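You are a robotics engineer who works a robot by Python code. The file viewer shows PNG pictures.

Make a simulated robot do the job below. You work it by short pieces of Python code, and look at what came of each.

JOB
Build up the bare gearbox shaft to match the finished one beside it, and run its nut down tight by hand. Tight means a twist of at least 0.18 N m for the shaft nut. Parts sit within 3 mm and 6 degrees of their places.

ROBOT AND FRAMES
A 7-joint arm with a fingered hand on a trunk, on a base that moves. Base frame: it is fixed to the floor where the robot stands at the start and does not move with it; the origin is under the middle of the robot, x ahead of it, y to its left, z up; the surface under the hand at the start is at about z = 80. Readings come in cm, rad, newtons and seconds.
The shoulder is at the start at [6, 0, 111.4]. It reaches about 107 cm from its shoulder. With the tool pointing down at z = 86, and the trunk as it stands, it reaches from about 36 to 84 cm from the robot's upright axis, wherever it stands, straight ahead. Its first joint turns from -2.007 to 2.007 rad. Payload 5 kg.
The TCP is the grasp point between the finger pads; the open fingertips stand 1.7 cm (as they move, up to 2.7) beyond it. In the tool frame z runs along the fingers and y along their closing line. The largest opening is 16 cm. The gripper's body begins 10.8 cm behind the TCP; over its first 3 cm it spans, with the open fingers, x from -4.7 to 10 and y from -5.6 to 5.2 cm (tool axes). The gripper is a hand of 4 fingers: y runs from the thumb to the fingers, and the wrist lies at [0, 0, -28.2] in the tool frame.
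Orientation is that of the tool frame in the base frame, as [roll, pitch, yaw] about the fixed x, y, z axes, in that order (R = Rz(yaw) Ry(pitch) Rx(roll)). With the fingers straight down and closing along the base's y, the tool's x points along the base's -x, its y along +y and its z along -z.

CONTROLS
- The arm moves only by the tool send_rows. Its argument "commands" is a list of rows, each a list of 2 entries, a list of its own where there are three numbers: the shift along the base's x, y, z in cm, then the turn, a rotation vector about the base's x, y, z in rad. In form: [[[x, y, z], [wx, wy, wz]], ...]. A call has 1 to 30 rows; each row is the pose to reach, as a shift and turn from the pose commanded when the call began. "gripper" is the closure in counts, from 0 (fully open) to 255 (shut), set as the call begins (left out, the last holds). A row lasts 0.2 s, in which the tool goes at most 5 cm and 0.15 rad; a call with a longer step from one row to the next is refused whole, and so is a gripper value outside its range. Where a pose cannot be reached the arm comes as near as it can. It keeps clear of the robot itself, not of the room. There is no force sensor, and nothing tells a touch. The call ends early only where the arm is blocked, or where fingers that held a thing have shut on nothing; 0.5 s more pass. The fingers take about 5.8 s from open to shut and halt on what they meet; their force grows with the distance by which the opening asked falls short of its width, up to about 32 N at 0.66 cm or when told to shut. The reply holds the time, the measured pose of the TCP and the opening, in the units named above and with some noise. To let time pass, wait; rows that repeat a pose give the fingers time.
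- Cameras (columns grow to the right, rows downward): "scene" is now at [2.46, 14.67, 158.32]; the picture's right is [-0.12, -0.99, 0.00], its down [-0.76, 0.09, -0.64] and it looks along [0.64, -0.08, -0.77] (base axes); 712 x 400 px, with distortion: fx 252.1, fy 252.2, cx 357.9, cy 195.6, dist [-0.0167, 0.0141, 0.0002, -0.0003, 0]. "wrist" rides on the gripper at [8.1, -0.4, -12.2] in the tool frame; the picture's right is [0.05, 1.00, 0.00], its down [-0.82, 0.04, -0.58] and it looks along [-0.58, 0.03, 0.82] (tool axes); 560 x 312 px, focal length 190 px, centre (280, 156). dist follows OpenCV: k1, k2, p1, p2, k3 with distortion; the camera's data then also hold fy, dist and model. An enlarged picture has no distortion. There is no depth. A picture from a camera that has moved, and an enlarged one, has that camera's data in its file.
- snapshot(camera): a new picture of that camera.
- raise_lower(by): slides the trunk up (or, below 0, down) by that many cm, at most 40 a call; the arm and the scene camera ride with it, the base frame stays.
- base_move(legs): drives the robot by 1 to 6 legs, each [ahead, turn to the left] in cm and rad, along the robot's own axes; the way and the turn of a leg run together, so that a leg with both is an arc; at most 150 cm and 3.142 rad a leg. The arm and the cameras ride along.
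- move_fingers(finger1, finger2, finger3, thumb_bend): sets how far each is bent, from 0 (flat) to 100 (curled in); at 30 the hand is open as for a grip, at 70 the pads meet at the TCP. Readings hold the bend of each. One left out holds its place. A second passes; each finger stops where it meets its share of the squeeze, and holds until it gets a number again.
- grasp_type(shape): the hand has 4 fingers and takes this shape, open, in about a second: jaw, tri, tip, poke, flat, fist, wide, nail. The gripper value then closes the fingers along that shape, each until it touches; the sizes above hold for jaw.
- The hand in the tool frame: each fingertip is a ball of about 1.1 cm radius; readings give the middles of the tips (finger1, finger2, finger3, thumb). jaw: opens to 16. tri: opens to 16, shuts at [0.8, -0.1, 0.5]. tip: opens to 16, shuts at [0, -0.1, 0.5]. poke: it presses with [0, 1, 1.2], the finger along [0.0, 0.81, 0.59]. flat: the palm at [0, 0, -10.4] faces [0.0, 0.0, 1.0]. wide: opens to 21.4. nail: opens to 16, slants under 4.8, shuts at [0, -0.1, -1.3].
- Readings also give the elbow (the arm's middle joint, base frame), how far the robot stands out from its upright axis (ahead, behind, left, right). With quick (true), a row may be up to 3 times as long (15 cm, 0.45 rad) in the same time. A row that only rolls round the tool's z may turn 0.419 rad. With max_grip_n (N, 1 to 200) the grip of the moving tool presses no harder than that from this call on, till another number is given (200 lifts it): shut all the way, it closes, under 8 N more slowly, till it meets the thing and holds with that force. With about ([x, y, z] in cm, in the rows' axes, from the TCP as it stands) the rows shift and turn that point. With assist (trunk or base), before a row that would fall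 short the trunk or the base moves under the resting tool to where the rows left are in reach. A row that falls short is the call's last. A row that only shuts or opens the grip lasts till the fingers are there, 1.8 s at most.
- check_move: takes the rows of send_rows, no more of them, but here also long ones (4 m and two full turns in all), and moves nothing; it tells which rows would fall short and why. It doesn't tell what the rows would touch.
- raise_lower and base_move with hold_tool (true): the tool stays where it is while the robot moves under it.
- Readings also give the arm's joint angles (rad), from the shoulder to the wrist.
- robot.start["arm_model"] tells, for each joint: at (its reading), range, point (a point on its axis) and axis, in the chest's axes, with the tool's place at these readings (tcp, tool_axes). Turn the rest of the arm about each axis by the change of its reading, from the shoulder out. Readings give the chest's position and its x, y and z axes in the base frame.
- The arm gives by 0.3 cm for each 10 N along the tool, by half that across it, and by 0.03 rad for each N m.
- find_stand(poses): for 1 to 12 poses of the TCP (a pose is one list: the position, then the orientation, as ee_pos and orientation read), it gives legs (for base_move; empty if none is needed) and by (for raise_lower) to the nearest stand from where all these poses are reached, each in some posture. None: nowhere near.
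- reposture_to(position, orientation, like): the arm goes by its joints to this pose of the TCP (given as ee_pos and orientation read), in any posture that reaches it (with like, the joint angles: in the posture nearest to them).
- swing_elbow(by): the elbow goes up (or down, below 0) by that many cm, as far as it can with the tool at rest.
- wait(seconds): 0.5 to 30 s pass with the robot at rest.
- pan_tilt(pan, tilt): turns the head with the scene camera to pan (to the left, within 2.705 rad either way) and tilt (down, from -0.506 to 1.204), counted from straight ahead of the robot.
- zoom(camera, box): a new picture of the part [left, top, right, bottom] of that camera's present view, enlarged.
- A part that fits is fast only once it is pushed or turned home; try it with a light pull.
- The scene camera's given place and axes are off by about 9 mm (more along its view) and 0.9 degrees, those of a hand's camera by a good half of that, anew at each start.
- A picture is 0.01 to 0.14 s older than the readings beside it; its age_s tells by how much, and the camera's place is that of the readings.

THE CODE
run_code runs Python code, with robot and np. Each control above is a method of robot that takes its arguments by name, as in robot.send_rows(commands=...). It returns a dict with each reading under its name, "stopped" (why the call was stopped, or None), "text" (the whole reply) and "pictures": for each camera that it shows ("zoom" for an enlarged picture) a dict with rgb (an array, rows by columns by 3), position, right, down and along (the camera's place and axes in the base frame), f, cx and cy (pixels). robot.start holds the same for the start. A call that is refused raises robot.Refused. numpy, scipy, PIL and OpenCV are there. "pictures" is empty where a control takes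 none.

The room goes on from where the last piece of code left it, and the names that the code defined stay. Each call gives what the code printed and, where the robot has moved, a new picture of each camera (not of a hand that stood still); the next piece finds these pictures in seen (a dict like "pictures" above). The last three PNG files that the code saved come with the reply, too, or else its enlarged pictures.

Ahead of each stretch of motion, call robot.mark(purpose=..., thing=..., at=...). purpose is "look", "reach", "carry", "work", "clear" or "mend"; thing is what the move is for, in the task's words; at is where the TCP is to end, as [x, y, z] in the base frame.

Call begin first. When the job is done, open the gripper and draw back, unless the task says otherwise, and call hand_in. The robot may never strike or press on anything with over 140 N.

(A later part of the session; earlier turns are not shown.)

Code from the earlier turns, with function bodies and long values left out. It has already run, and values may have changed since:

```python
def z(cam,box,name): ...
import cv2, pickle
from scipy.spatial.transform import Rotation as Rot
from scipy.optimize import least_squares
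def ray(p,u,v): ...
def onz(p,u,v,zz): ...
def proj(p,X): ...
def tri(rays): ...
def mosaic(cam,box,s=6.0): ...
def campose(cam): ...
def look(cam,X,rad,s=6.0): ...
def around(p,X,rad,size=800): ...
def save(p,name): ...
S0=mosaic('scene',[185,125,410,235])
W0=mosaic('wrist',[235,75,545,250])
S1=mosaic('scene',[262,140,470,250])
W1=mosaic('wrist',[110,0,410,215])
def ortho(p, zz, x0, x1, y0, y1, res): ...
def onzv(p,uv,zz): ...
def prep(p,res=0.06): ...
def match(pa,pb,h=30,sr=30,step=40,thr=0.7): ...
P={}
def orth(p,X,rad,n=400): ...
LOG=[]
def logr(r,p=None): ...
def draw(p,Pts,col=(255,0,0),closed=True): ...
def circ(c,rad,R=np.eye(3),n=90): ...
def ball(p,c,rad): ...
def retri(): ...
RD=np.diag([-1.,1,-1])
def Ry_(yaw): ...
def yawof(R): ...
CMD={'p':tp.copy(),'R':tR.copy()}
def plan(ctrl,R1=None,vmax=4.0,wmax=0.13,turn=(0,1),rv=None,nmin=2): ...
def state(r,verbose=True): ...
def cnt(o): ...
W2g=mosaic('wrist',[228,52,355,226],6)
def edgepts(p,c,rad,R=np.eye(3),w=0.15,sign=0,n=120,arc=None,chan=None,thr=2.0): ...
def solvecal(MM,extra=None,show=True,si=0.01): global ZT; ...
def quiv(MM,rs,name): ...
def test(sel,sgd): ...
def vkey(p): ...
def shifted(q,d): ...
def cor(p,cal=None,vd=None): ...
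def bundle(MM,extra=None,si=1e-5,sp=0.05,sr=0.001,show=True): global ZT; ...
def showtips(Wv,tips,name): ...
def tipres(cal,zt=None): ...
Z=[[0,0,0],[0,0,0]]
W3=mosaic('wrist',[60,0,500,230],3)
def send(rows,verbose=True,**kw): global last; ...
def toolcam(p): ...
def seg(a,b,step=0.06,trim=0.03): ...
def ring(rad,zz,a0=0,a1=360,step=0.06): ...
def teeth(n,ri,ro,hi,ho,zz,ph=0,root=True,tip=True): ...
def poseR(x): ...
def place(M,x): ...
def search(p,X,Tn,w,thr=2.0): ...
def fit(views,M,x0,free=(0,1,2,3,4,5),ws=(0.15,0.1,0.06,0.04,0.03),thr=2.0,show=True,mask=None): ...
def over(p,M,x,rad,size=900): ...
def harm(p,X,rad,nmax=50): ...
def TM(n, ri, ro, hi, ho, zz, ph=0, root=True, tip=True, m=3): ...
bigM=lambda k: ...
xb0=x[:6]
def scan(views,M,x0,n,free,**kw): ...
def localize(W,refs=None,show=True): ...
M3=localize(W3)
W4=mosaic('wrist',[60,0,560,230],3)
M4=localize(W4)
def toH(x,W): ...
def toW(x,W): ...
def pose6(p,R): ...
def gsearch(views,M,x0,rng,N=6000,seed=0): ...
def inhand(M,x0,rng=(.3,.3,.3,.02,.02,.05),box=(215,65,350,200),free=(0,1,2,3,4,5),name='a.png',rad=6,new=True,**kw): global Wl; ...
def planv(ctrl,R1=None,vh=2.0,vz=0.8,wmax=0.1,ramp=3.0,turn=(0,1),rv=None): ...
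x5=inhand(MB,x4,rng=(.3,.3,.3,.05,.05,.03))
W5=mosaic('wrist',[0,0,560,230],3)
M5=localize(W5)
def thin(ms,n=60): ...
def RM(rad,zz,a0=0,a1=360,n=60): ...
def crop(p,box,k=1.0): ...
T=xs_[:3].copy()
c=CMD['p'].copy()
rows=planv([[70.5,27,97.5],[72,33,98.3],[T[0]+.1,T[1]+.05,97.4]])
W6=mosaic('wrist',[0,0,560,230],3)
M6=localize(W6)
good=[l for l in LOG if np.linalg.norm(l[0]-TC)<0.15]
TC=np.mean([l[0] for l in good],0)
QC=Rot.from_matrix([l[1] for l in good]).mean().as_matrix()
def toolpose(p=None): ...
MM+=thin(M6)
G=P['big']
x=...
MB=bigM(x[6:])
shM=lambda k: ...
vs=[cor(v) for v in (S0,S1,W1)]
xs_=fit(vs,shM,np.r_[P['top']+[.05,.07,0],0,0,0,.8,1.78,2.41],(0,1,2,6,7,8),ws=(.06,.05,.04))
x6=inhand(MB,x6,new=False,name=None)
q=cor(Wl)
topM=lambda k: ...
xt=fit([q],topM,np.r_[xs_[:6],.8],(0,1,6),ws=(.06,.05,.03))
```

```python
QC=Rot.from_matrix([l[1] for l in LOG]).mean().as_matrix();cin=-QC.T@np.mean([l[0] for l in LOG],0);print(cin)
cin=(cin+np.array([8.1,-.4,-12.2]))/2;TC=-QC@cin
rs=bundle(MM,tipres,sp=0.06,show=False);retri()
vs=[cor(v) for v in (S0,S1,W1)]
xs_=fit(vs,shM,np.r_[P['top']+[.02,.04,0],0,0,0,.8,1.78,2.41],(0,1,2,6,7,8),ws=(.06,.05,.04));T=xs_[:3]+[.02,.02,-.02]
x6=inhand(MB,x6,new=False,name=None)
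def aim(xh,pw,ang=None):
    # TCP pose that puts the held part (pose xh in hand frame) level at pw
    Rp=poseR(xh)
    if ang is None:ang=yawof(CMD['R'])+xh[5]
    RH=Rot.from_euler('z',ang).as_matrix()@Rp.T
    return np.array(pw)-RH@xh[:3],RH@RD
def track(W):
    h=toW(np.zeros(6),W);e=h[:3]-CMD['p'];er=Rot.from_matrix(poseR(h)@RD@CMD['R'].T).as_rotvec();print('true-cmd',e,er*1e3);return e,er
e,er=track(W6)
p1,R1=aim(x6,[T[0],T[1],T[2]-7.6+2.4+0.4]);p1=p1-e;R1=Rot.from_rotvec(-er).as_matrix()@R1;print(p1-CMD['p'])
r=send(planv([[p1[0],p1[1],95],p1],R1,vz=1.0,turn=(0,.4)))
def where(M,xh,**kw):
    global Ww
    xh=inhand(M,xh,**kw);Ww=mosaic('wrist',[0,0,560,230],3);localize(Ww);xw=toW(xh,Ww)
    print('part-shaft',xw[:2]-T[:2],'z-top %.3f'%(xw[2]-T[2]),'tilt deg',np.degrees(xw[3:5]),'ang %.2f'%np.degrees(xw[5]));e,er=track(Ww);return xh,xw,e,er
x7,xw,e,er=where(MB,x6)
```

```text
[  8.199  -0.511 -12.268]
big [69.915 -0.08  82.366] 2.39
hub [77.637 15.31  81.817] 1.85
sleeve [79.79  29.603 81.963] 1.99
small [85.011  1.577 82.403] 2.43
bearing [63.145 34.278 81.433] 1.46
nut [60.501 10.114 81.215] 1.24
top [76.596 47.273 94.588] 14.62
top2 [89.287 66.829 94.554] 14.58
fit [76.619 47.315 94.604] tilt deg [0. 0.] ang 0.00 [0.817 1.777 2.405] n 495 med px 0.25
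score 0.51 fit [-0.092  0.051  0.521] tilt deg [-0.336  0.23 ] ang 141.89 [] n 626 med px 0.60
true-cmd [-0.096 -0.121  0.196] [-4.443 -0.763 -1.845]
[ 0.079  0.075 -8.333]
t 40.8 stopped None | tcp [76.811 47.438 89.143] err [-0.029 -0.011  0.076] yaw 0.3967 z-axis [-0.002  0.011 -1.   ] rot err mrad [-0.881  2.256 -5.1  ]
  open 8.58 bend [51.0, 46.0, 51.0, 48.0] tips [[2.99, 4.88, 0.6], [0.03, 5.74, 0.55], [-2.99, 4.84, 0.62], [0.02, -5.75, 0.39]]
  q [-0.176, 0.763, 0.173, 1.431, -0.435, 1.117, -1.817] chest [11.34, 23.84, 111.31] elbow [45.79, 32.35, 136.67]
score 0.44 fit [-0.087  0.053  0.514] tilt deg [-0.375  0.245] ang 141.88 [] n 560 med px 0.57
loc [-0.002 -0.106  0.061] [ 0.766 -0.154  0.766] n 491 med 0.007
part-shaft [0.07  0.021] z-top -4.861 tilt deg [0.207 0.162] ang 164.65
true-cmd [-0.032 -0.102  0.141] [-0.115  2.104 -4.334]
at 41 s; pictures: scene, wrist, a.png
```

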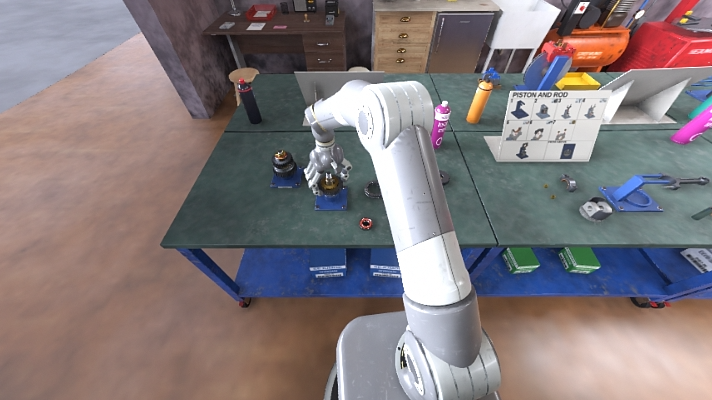

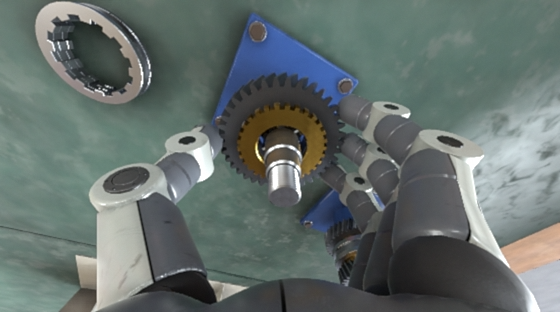

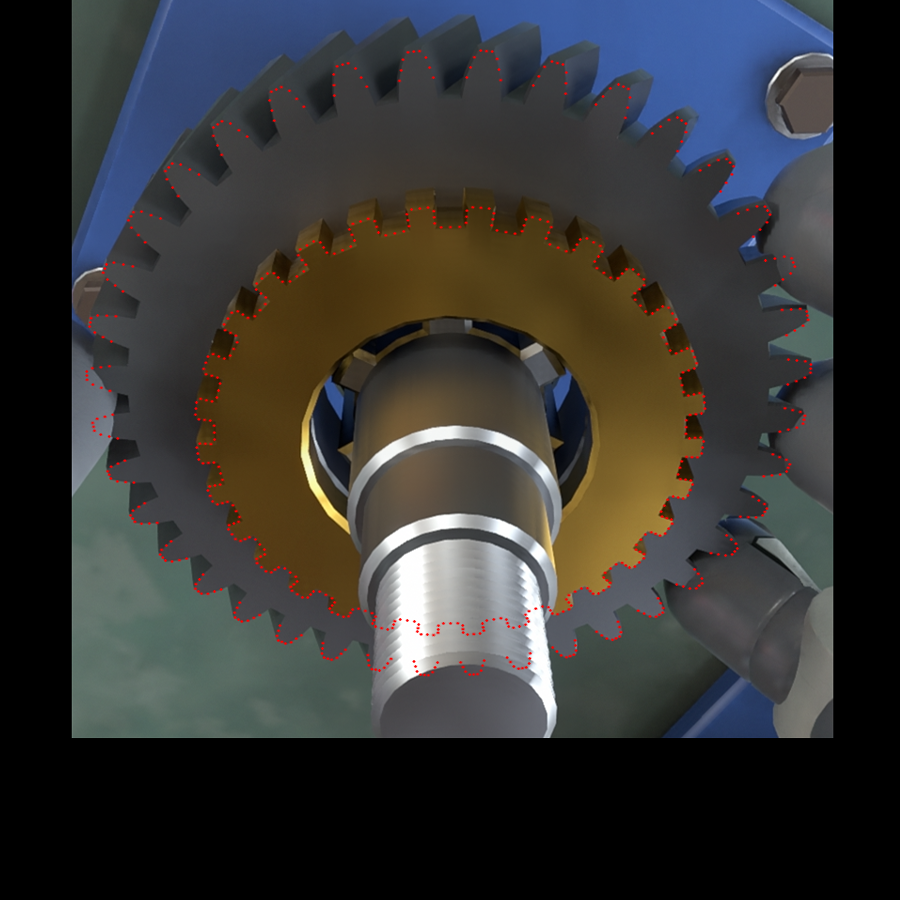

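```python
W7=Ww;W7s=mosaic('wrist',[245,115,325,220],6)
tgt=CMD['p']+[-0.05,0,-(7.6-4.861)-0.25]
r=send(planv([tgt],vz=0.6,ramp=2))
x8,xw,e,er=where(MB,x7);W8=Ww;W8s=mosaic('wrist',[240,115,335,255],6);save(crop(W8s,[0,0,570,840],1.4),'b.png')
```

```text
t 42.3 stopped None | tcp [76.785 47.374 86.459] err [-0.005 -0.075  0.381] yaw 0.3979 z-axis [-0.     0.012 -1.   ] rot err mrad [ 0.592  0.775 -3.993]
  open 8.57 bend [51.0, 46.0, 51.0, 48.0] tips [[2.99, 4.88, 0.6], [0.03, 5.74, 0.55], [-2.99, 4.84, 0.62], [0.02, -5.75, 0.39]]
  q [-0.176, 0.801, 0.171, 1.442, -0.428, 1.059, -1.792] chest [11.28, 23.82, 111.32] elbow [46.73, 32.53, 135.8]
score 0.42 fit [-0.1    0.052  0.531] tilt deg [-0.532  0.434] ang 141.90 [] n 551 med px 0.57
loc [-0.052 -0.053  0.062] [-0.739  0.201  0.017] n 307 med 0.011
part-shaft [-0.02  -0.019] z-top -7.536 tilt deg [-0.013  0.211] ang 164.70
true-cmd [-0.059 -0.137  0.439] [-0.147  0.975 -3.977]
at 42 s; pictures: scene, wrist, a.png, b.png
```

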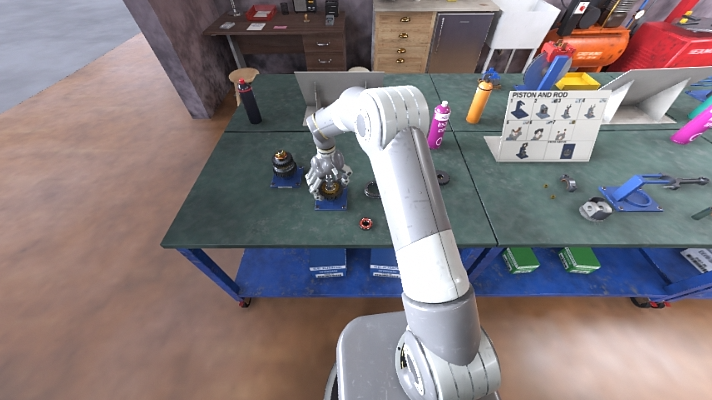

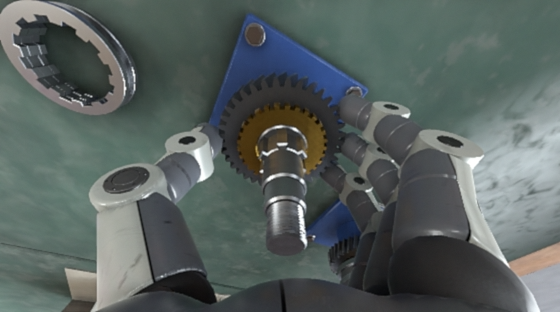

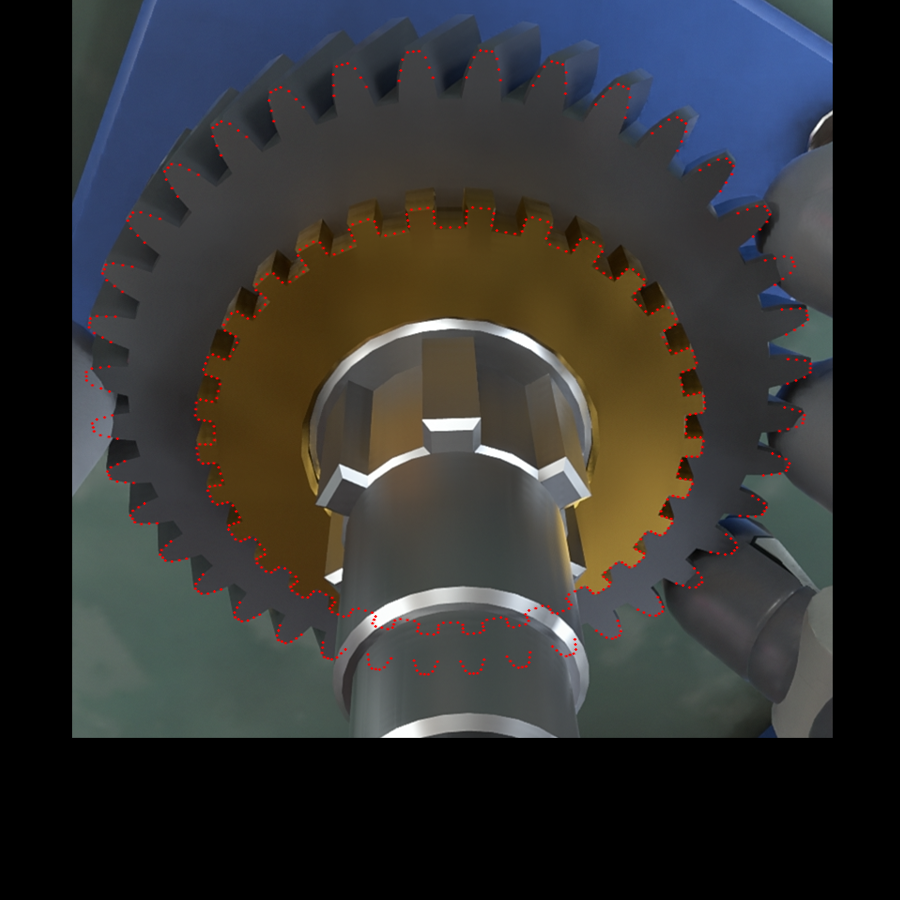

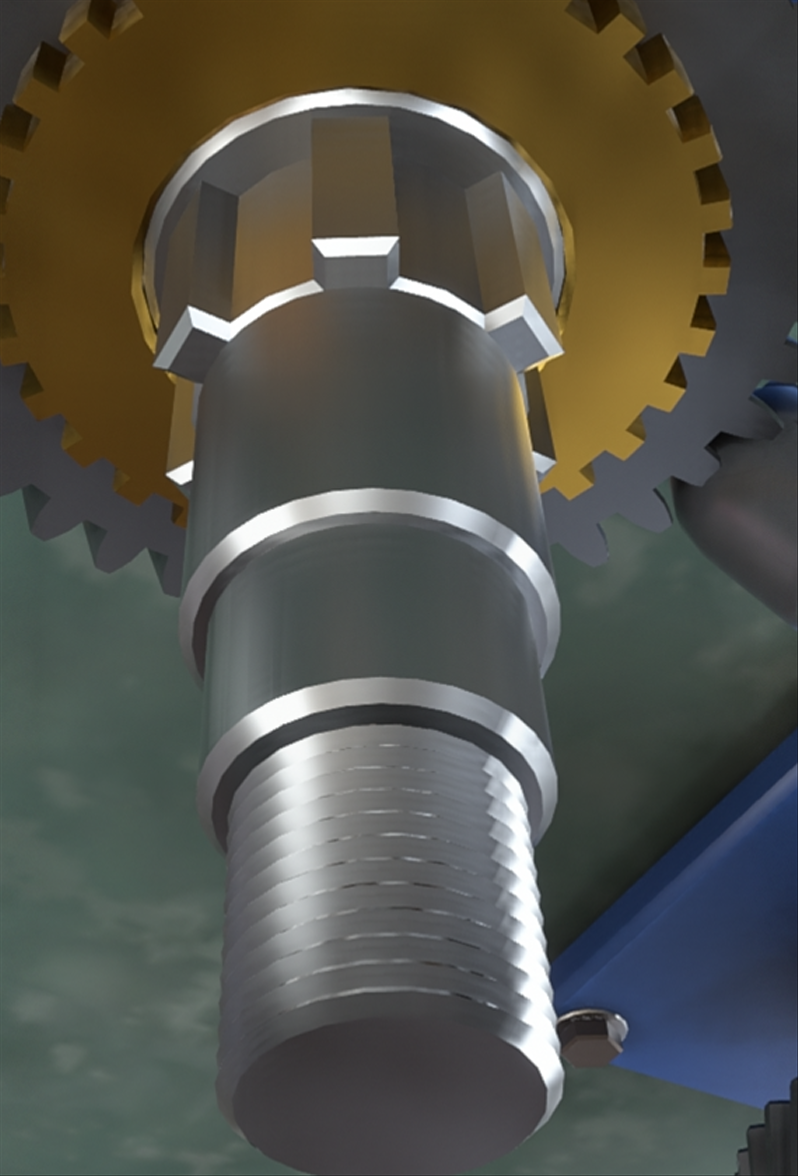

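```python
def KM(n,r0,r1,hw,zz,ph=0,ks=None,m=5,tip=True):
    # n parallel-sided keys
    o=[]
    for k in (range(n) if ks is None else ks):
        R=Rot.from_euler('z',ph+360*k/n,degrees=True).as_matrix()
        def sg(a,b):
            a=R@np.r_[a,zz];b=R@np.r_[b,zz];t=(b-a)/np.linalg.norm(b-a);return [np.r_[a+(b-a)*u,t] for u in np.linspace(.15,.85,m)]
        o+=sg([r0,-hw],[r1,-hw])+sg([r1,hw],[r0,hw])
        if tip:o+=sg([r1,-hw],[r1,hw])
    return np.array(o)
def shaftM(k):
    return np.vstack([RM(k[0],0,n=80),RM(k[1],k[2],90,270),RM(k[1]+k[9],k[2]-k[9],100,260),RM(k[3],k[4],100,260),RM(k[3]+k[9],k[4]-k[9],110,250),
      KM(6,1.35,k[5],k[6],k[7],ks=(2,3,4),m=8),KM(6,1.42,k[5]+k[9],k[6]+k[9],k[7]-k[9],ks=(2,3,4),m=8),RM(k[10],k[8],110,250),RM(k[10]+k[9],k[8]-k[9],110,250)])
vs=[cor(W7s),cor(W8s)]
k0=[.78,1.0,-2.0,1.2,-3.4,1.6,.24,-5.8,-7.6,.08,1.78]
xs2=fit(vs,shaftM,np.r_[T,0,0,np.radians(23),k0],[0,1,2,5]+list(range(6,17)),ws=(.08,.06,.05,.04,.03,.02,.02),thr=1.2)
MS=shaftM(xs2[6:]);xS=xs2[:6].copy()
def overS(v,M,x,dz,rad,size=900):return over(v,M-[0,0,dz,0,0,0],np.r_[x[:3]+poseR(x)@[0,0,dz],x[3:6]],rad,size)
save(np.hstack([overS(v,MS,xS,-3,4.5,1000)[:,200:800] for v in vs+[cor(W1)]]),'a.png')
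Hh=P['hub'];save(np.hstack([orth(cor(v),Hh,4,800) for v in (W1,W4)]),'b.png')
```

```text
fit [76.664 47.342 94.559] tilt deg [0. 0.] ang 24.92 [ 0.807  1.104 -1.909  1.122 -3.528  1.565  0.252 -5.708 -7.595  0.096  1.807] n 616 med px 0.27
at 42 s; pictures: a.png, b.png
```

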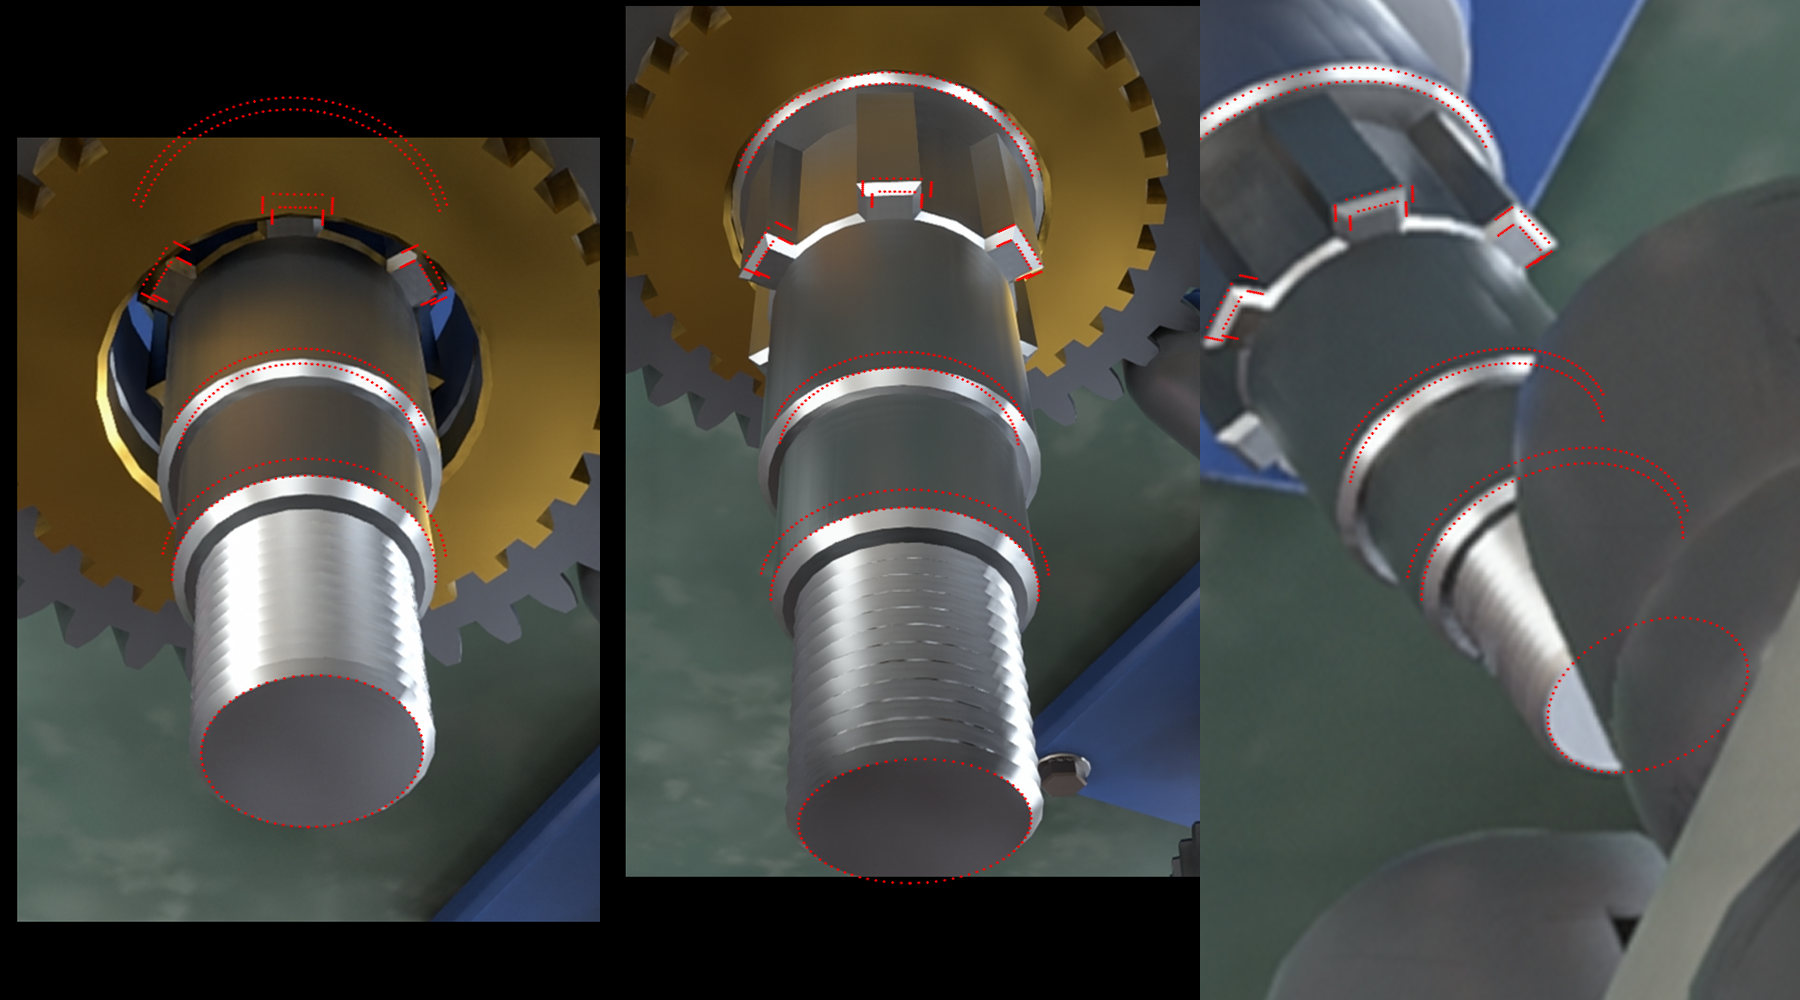

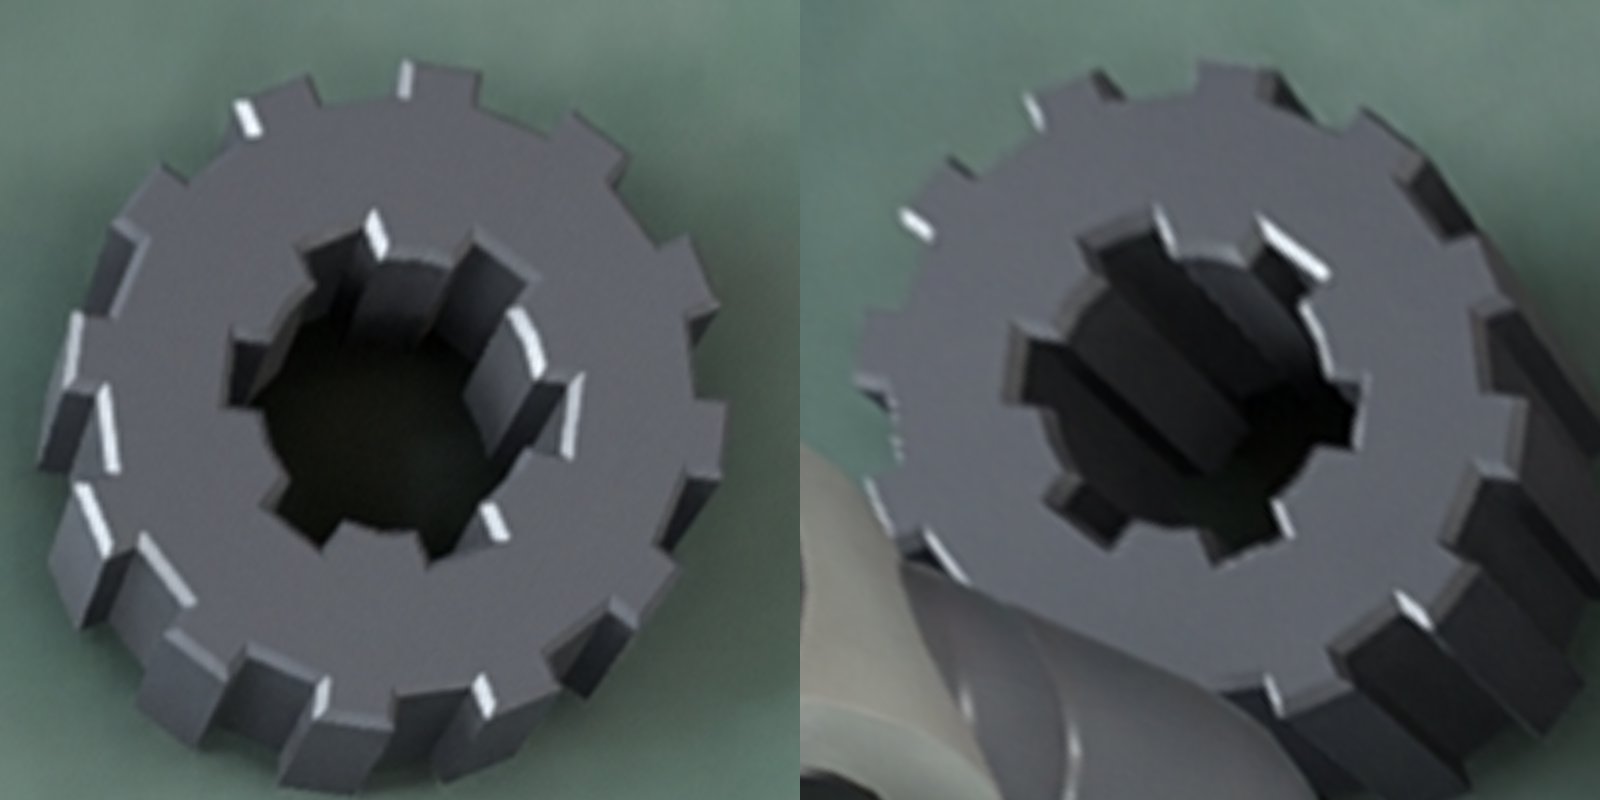

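```python
q=cor(W8s)
obs=np.array([(312,240),(399,236),(154,364),(189,306),(525,295),(564,352),(166,476),(556,462)])/1.4
ids=[(3,1),(3,-1),(4,1),(4,-1),(2,1),(2,-1),(5,-1),(1,1)]
def fn(v):
    X=np.array([xS[:3]+Rot.from_euler('z',v[0]+60*k,degrees=True).apply([v[1],s*v[2],v[3]]) for k,s in ids]);return (proj(q,X)-obs).ravel()
s=least_squares(fn,[22,1.65,.3,-5.8]);print(s.x,s.fun)
k0=[.805,1.0,-1.8,1.16,-3.3,s.x[1]-.09,s.x[2]-.07,s.x[3]+.09,-7.58,.095,1.8]
xs2=fit(vs,shaftM,np.r_[xS[:3],0,0,np.radians(s.x[0]),k0],[0,1,2,5]+list(range(6,17)),ws=(.04,.03,.02,.02),thr=1.2)
MS=shaftM(xs2[6:]);xS=xs2[:6].copy()
save(np.hstack([overS(v,MS,xS,-3,4.5,1000)[:,200:800] for v in vs+[cor(W1)]]),'a.png')
def hubM(k):
    zz=-0.08
    return np.vstack([KM(6,1.35,k[0],k[1],zz),KM(12,2.97,k[2],k[3],zz,m=4)]+[RM(k[4],zz,60*i+19,60*i+41,5) for i in range(6)]+[RM(k[5],zz,30*i+9,30*i+21,4) for i in range(12)])
vh=[cor(v) for v in (W0,W1,W4,S1)]
xh_=fit(vh,hubM,np.r_[P['hub']+[.08,.02,0],0,0,np.radians(22),1.7,.35,3.28,.38,1.35,2.95],[0,1,2,5]+list(range(6,12)),ws=(.07,.06,.05,.04,.03),thr=1.2)
MH=hubM(xh_[6:]);xH=xh_[:6].copy();save(np.hstack([over(v,MH,xH,4.5,600) for v in vh[:3]]),'b.png')
def slvM(k):
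    return np.vstack([KM(12,k[0]-.33,k[0],k[1],0,m=4),RM(k[3],0,n=100)]+[RM(k[2],0,30*i+11,30*i+19,4) for i in range(12)])
vl=[cor(v) for v in (W3,W6,W7,W8,W1)]
xl_=fit(vl,slvM,np.r_[P['sleeve']+[.15,.02,-.1],0,0,np.radians(22),3.42,.48,3.08,4.1],[0,1,2,5]+list(range(6,10)),ws=(.15,.1,.07,.06,.05,.04,.03),thr=1.5)
ML=slvM(xl_[6:]);xL=xl_[:6].copy();save(np.hstack([over(v,ML,xL,6,600) for v in vl[:3]]),'c.png')
```

```text
[27.837  1.673  0.319 -5.707] [ 0.189 -0.343 -0.674  0.593 -0.732  0.787 -0.816 -0.156  0.381  0.178 -0.55   0.257 -0.15  -1.35  -0.31   0.073]
fit [76.666 47.344 94.557] tilt deg [0. 0.] ang 27.95 [ 0.807  1.    -1.803  1.198 -3.21   1.581  0.227 -5.612 -7.597  0.104  1.802] n 980 med px 0.26
fit [77.645 15.356 81.968] tilt deg [0. 0.] ang 22.11 [1.672 0.329 3.333 0.412 1.349 2.991] n 1216 med px 0.25
fit [79.97  29.665 81.933] tilt deg [0. 0.] ang 21.38 [3.339 0.423 3.    4.2  ] n 1419 med px 0.26
at 42 s; pictures: a.png, b.png, c.png
```

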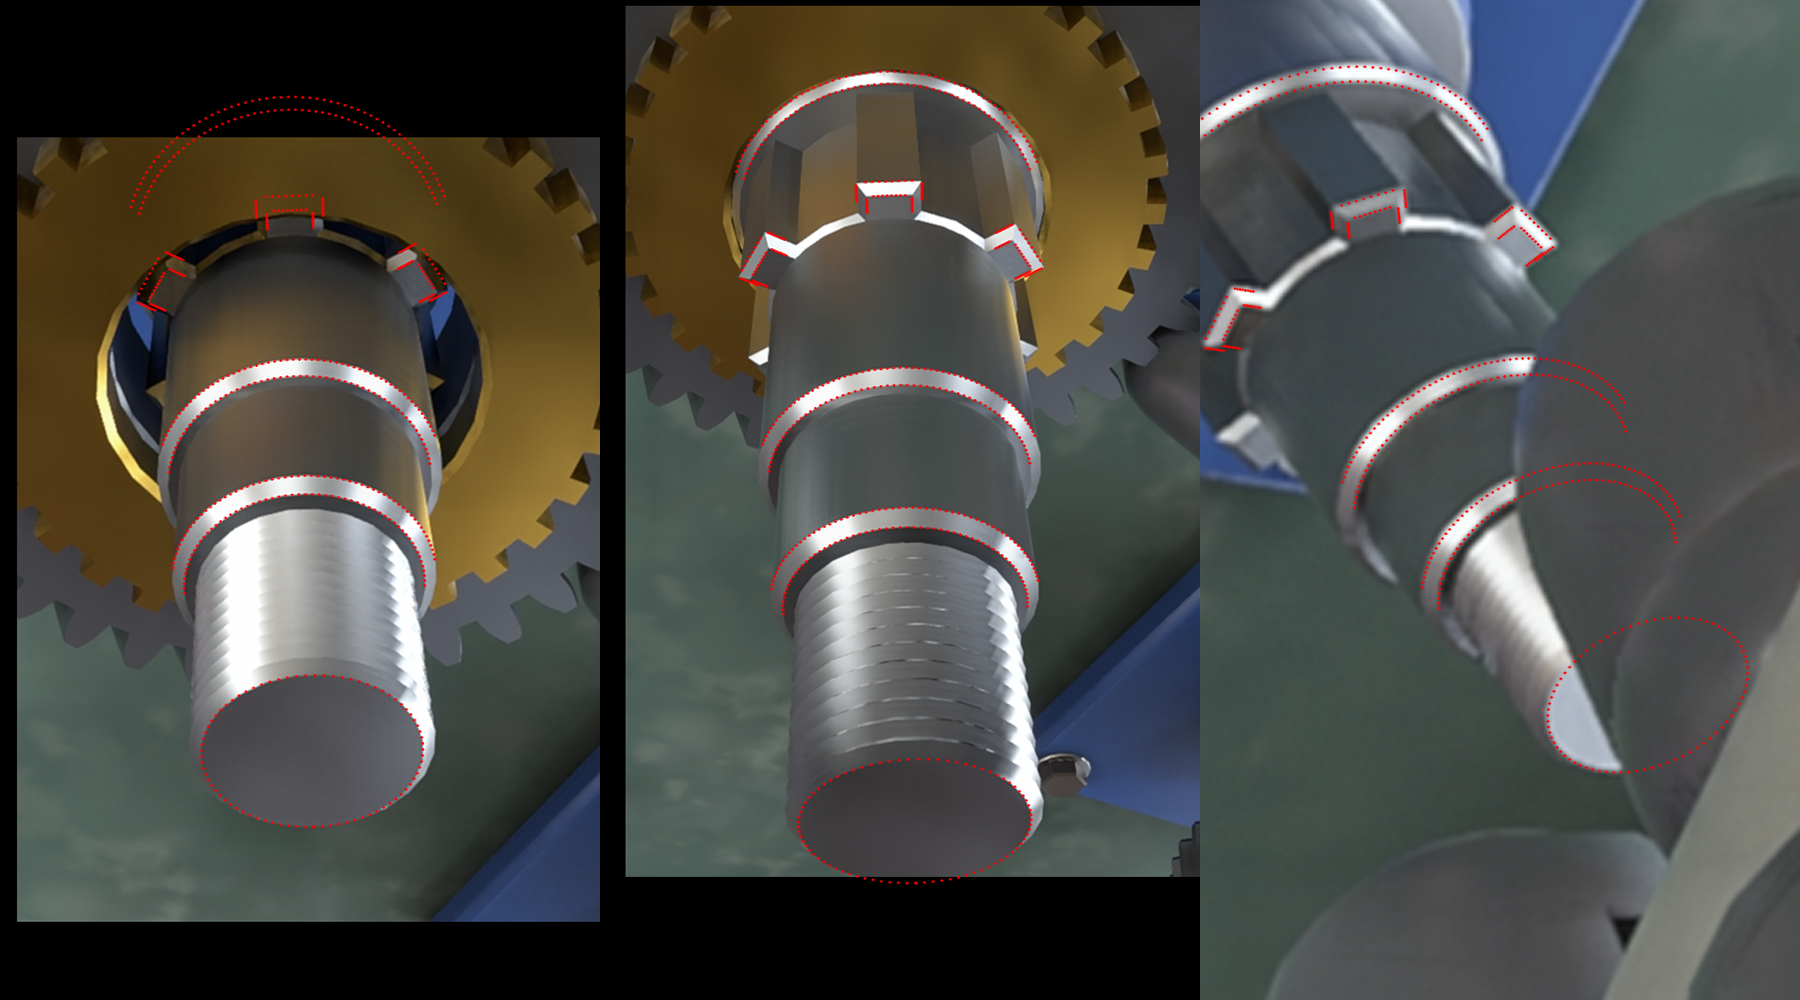

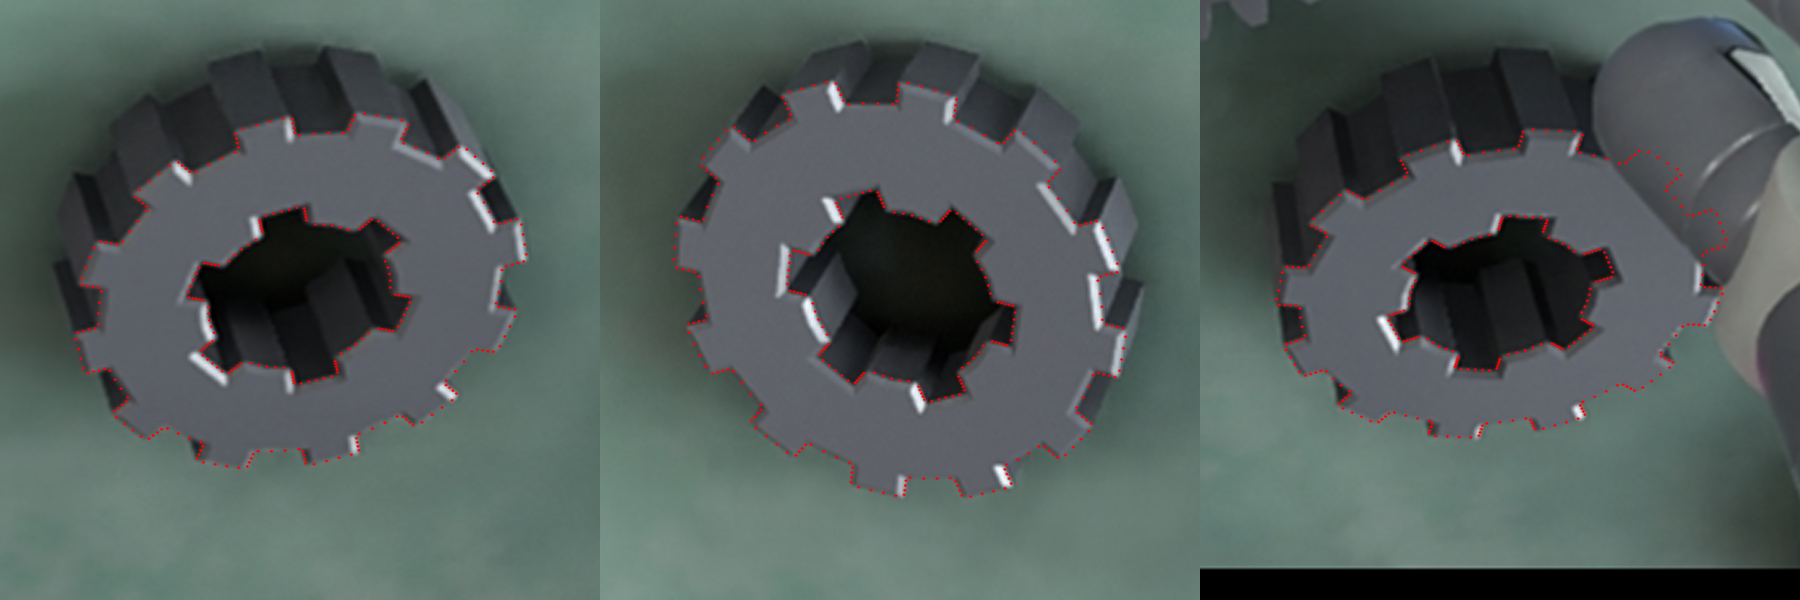

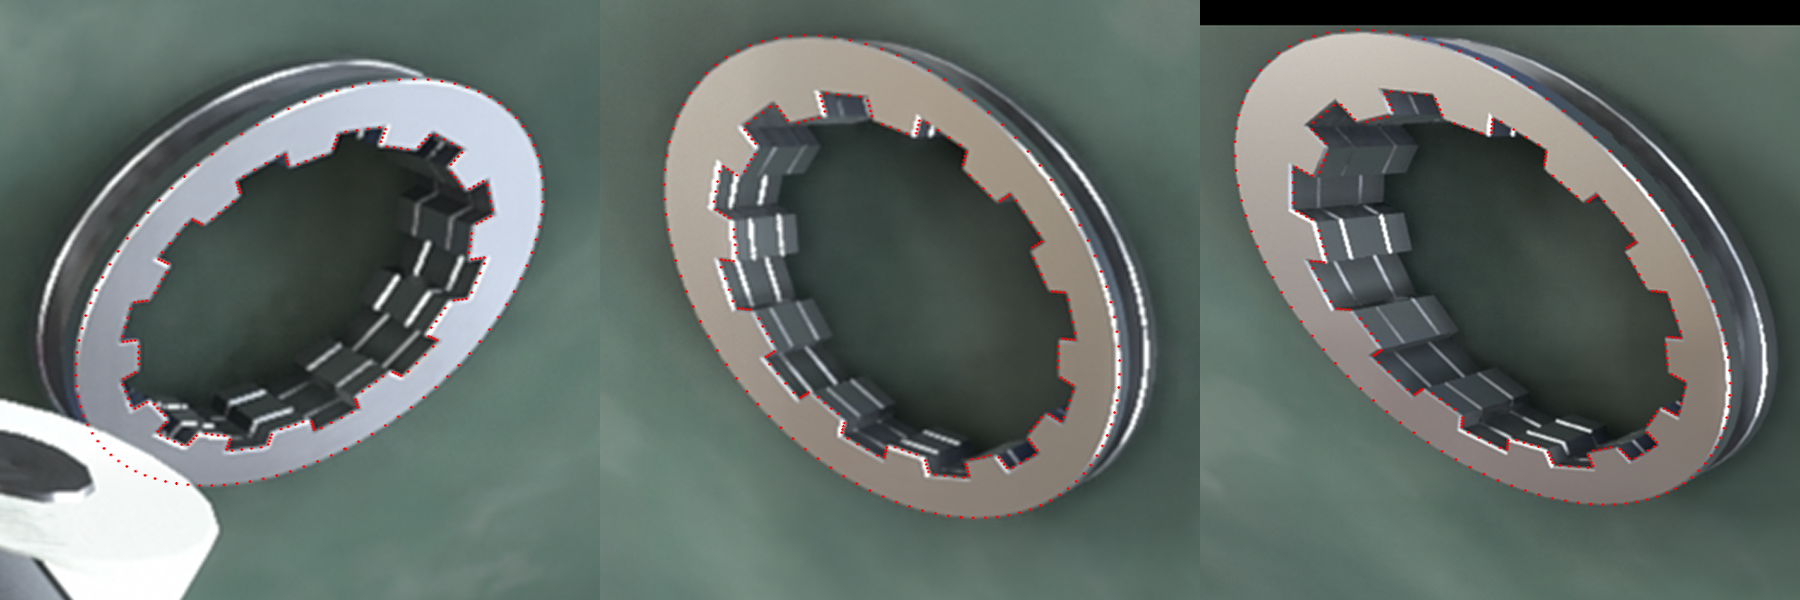

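```python
T=xS[:3].copy();c=CMD['p'].copy()
robot.mark(purpose='clear',thing='big gear',at=[c[0],c[1],c[2]+0.3])
r=send([[[0,0,0.3],[0,0,0]]],gripper=cnt(11.2))
if min(t[1] for t in r['fingertips'][:3])<6.0 or r['fingertips'][3][1]>-6.3: r=send([Z],gripper=cnt(11.2))
assert r['opening']>10.2
rows=plan([[c[0],c[1],100],[c[0],c[1]+1,103],[xH[0],xH[1]+8,101],[xH[0],xH[1],92],[xH[0],xH[1],85.3]],Ry_(xH[5]),vmax=3.8)
print((np.array([r_[0] for r_ in rows])+CMD['p']))
pp=np.array([r_[0] for r_ in rows])+CMD['p'];assert all(p[2]>97.3 for p in pp if 35<p[1]<44)
robot.mark(purpose='reach',thing='splined hub',at=[xH[0],xH[1],81.8])
r=send(rows)
Wq=mosaic('wrist',[225,65,340,185],6)
xh,xw,e,er=where(MH,toH(xH,Wq),rng=(.3,.3,.3,.0,.0,.03),free=(0,1,2,5),rad=4.5);print(xw)
```

```text
t 43.7 stopped None | tcp [76.684 47.227 86.373] err [-0.106 -0.222 -0.004] yaw 0.3986 z-axis [-0.002  0.013 -1.   ] rot err mrad [ 1.988  2.267 -3.203]
  open 11.19 bend [42.0, 42.0, 42.0, 42.0] tips [[3.02, 6.57, 0.68], [-0.02, 6.64, 0.76], [-2.96, 6.62, 0.64], [-0.04, -6.95, 0.4]]
  q [-0.176, 0.803, 0.173, 1.442, -0.428, 1.059, -1.792] chest [11.29, 23.82, 111.31] elbow [46.49, 32.54, 135.36]
[[76.79  47.45  86.994]
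 [76.791 47.449 88.844]
 [76.797 47.336 91.925]
 [76.828 46.525 95.518]
 [76.912 44.105 98.231]
 [77.026 40.6   99.334]
 [77.139 36.909 99.426]
 [77.246 33.245 98.941]
 [77.344 29.658 98.043]
 [77.434 26.184 96.78 ]
 [77.513 22.871 95.139]
 [77.578 19.818 93.056]
 [77.624 17.236 90.419]
 [77.643 15.771 87.72 ]
 [77.645 15.383 85.916]
 [77.645 15.356 85.3  ]]
t 48.1 stopped None | tcp [77.442 15.185 85.46 ] err [-0.203 -0.171  0.16 ] yaw 0.3857 z-axis [-0.001  0.001 -1.   ] rot err mrad [ 1.382  1.417 -0.146]
  open 11.19 bend [42.0, 42.0, 42.0, 42.0] tips [[3.02, 6.57, 0.68], [-0.02, 6.64, 0.76], [-2.96, 6.62, 0.64], [-0.04, -6.95, 0.4]]
  q [0.302, 0.75, 0.108, 1.562, -0.356, 0.974, -2.293] chest [11.29, 23.8, 111.32] elbow [46.12, 17.94, 136.98]
score 0.78 fit [ 0.25   0.05  -3.466] tilt deg [-0.104 -0.045] ang 0.28 [] n 303 med px 0.53
loc [-0.     0.027 -0.06 ] [ 0.65  -0.471 -2.088] n 450 med 0.005
part-shaft [  0.999 -31.991] z-top -12.617 tilt deg [ 0.037 -0.027] ang 22.26
true-cmd [-0.19  -0.15   0.105] [ 2.034  0.944 -2.234]
[77.665 15.353 81.94   0.001 -0.     0.389]
at 48 s; pictures: scene, wrist, a.png
```

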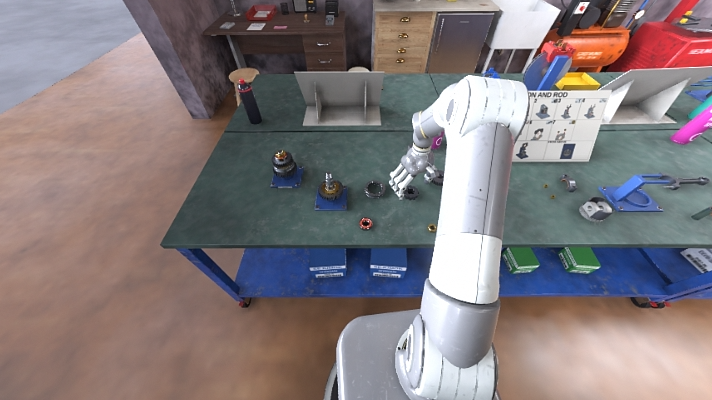

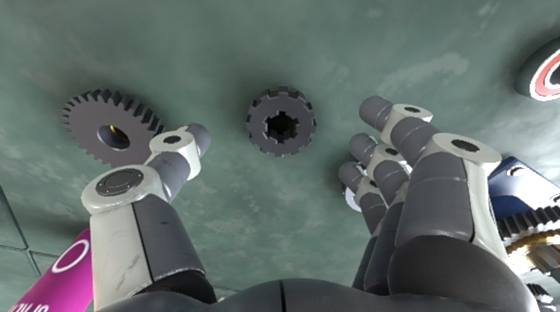

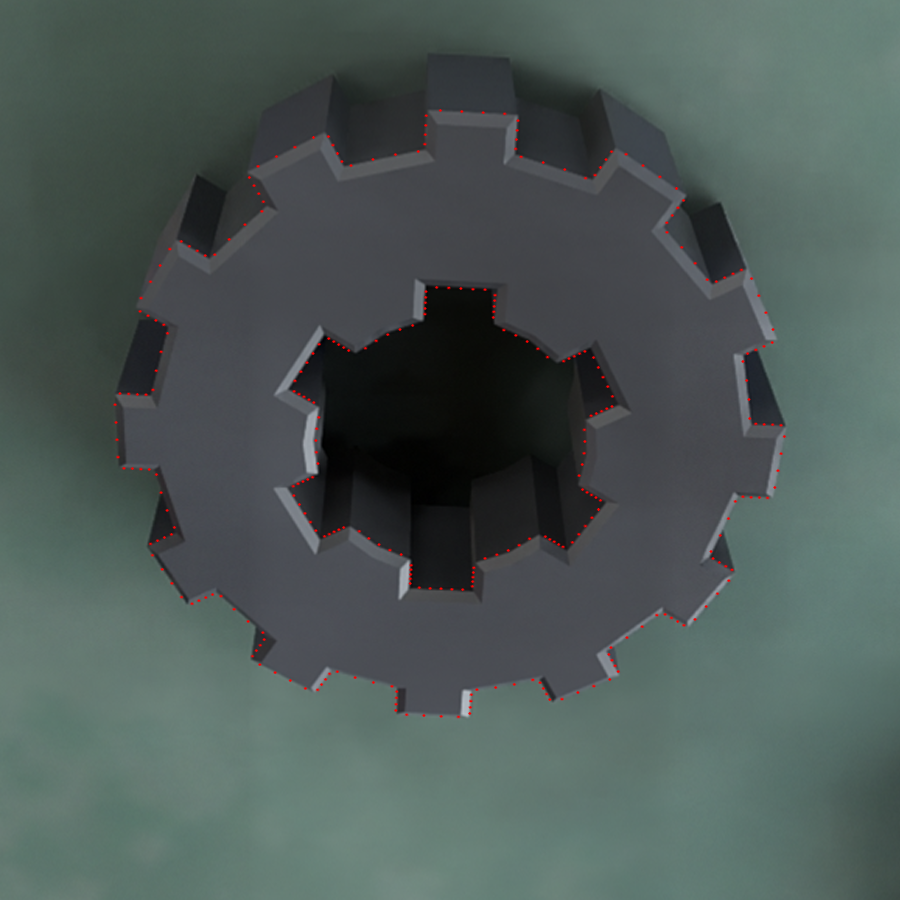

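```python
W9=Ww;W9h=Wl
t_=toolcam(W9h);xx=fit([t_],hubM,np.r_[xh,xh_[6:]],[0,1,5]+list(range(6,12)),ws=(.04,.03,.02),thr=1.2);MH=hubM(xx[6:])
tgt=np.array([xw[0]+.12,xw[1]+.1,81.72])
r=send(plan([tgt+[0,0,2],tgt],vmax=1.2),gripper=cnt(8.0))
r=send([Z],gripper=255)
xh=inhand(MH,np.r_[0,0,.2,0,0,xh[5]],rad=6)
```

```text
fit [ 0.249  0.052 -3.466] tilt deg [-0.104 -0.045] ang 0.28 [1.685 0.34  3.33  0.405 1.362 2.987] n 303 med px 0.24
t 49.8 stopped None | tcp [77.642 15.376 81.815] err [-0.143 -0.077  0.095] yaw 0.3859 z-axis [-0.001  0.005 -1.   ] rot err mrad [ 5.429  1.41  -0.032]
  open 7.77 bend [50.0, 51.0, 51.0, 50.0] tips [[3.09, 5.07, 0.61], [-0.05, 4.81, 0.59], [-2.94, 4.96, 0.59], [0.02, -5.2, 0.42]]
  q [0.298, 0.815, 0.11, 1.55, -0.349, 0.915, -2.265] chest [11.27, 23.8, 111.33] elbow [47.29, 17.99, 135.07]
t 52.4 stopped None | tcp [77.773 15.527 81.833] err [-0.012  0.075  0.113] yaw 0.3848 z-axis [-0.002  0.005 -1.   ] rot err mrad [ 5.373  1.633 -1.067]
  open 5.08 bend [62.0, 55.0, 62.0, 55.0] tips [[3.04, 2.81, 0.64], [0.04, 4.14, 0.64], [-2.98, 2.58, 0.55], [0.1, -4.37, 0.38]]
  q [0.3, 0.815, 0.112, 1.548, -0.347, 0.916, -2.269] chest [11.27, 23.81, 111.32] elbow [47.3, 17.67, 135.02]
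score 0.75 fit [-0.122 -0.015  0.037] tilt deg [-0.399  0.139] ang -0.18 [] n 299 med px 0.26
at 52 s; pictures: scene, wrist, a.png
```

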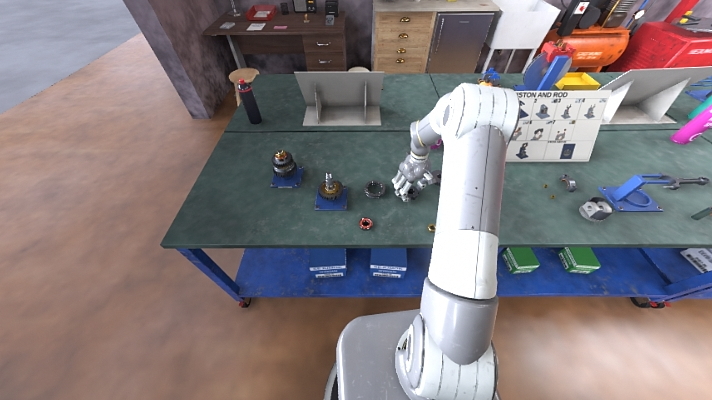

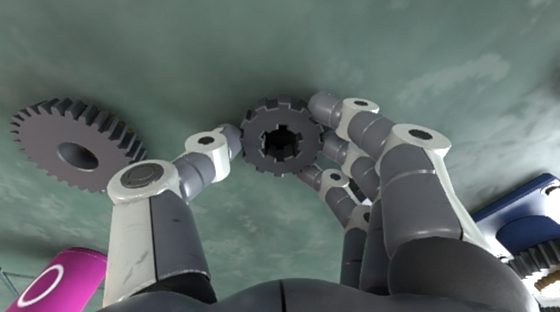

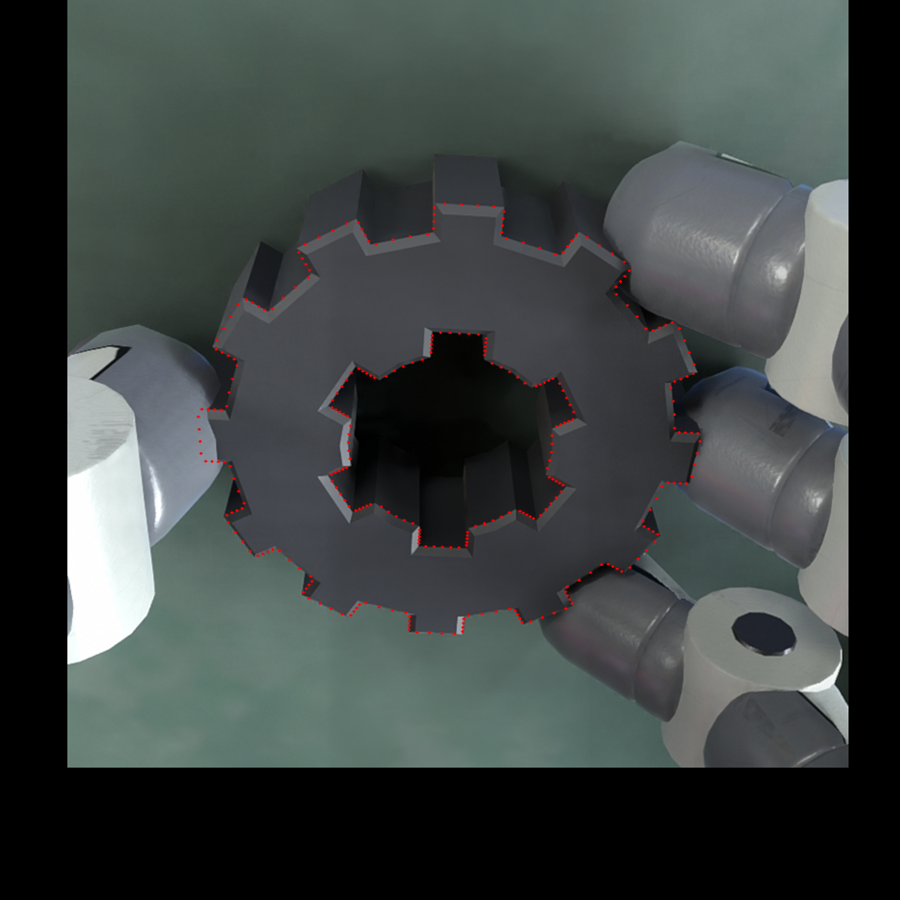

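```python
c=CMD['p'].copy()
p1,R1=aim(xh,[T[0],T[1],T[2]+2.0+0.6],xS[5]);p1=p1-np.array([-.08,-.11,.12]);R1=Rot.from_rotvec([.002,0,.003]).as_matrix()@R1
rows=planv([[c[0],c[1],91],[c[0]-.5,26,99.5],p1],R1,vh=2.3,vz=0.9,turn=(.2,.9));pp=np.array([r_[0] for r_ in rows])+c;print(len(rows),pp[::2])
assert all(p[2]>96.4 for p in pp if 39<p[1])
robot.mark(purpose='carry',thing='splined hub',at=[p1[0],p1[1],88.9])
r=send(rows)
xh,xw,e,er=where(MH,xh,rad=6)
```

```text
29 [[77.785 15.454 81.87 ]
 [77.781 15.528 83.069]
 [77.766 15.869 84.863]
 [77.738 16.502 86.644]
 [77.699 17.456 88.404]
 [77.647 18.772 90.127]
 [77.582 20.501 91.793]
 [77.504 22.715 93.368]
 [77.412 25.492 94.799]
 [77.307 28.889 96.006]
 [77.193 32.883 96.887]
 [77.077 37.305 97.361]
 [76.968 41.89  97.418]
 [76.877 46.046 97.156]
 [76.847 47.525 97.   ]]
t 58.6 stopped None | tcp [76.849 47.658 97.17 ] err [0.002 0.133 0.17 ] yaw 0.4923 z-axis [-0.003  0.004 -1.   ] rot err mrad [-5.643  1.934 -1.568]
  open 5.06 bend [62.0, 55.0, 62.0, 55.0] tips [[3.04, 2.81, 0.64], [0.08, 4.09, 0.72], [-3.0, 2.63, 0.72], [0.1, -4.37, 0.38]]
  q [-0.173, 0.677, 0.19, 1.363, -0.496, 1.312, -1.974] chest [11.3, 23.82, 111.3] elbow [43.63, 31.64, 138.95]
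score 0.66 fit [-0.117 -0.02   0.01 ] tilt deg [-0.86   0.349] ang -0.18 [] n 293 med px 0.21
loc [-0.022 -0.076  0.02 ] [ 0.098 -0.035 -1.421] n 1004 med 0.006
part-shaft [0.074 0.158] z-top 2.644 tilt deg [-0.708  0.077] ang 27.95
true-cmd [-0.014  0.049  0.191] [-5.544  1.904 -2.989]
at 59 s; pictures: scene, wrist, a.png
```

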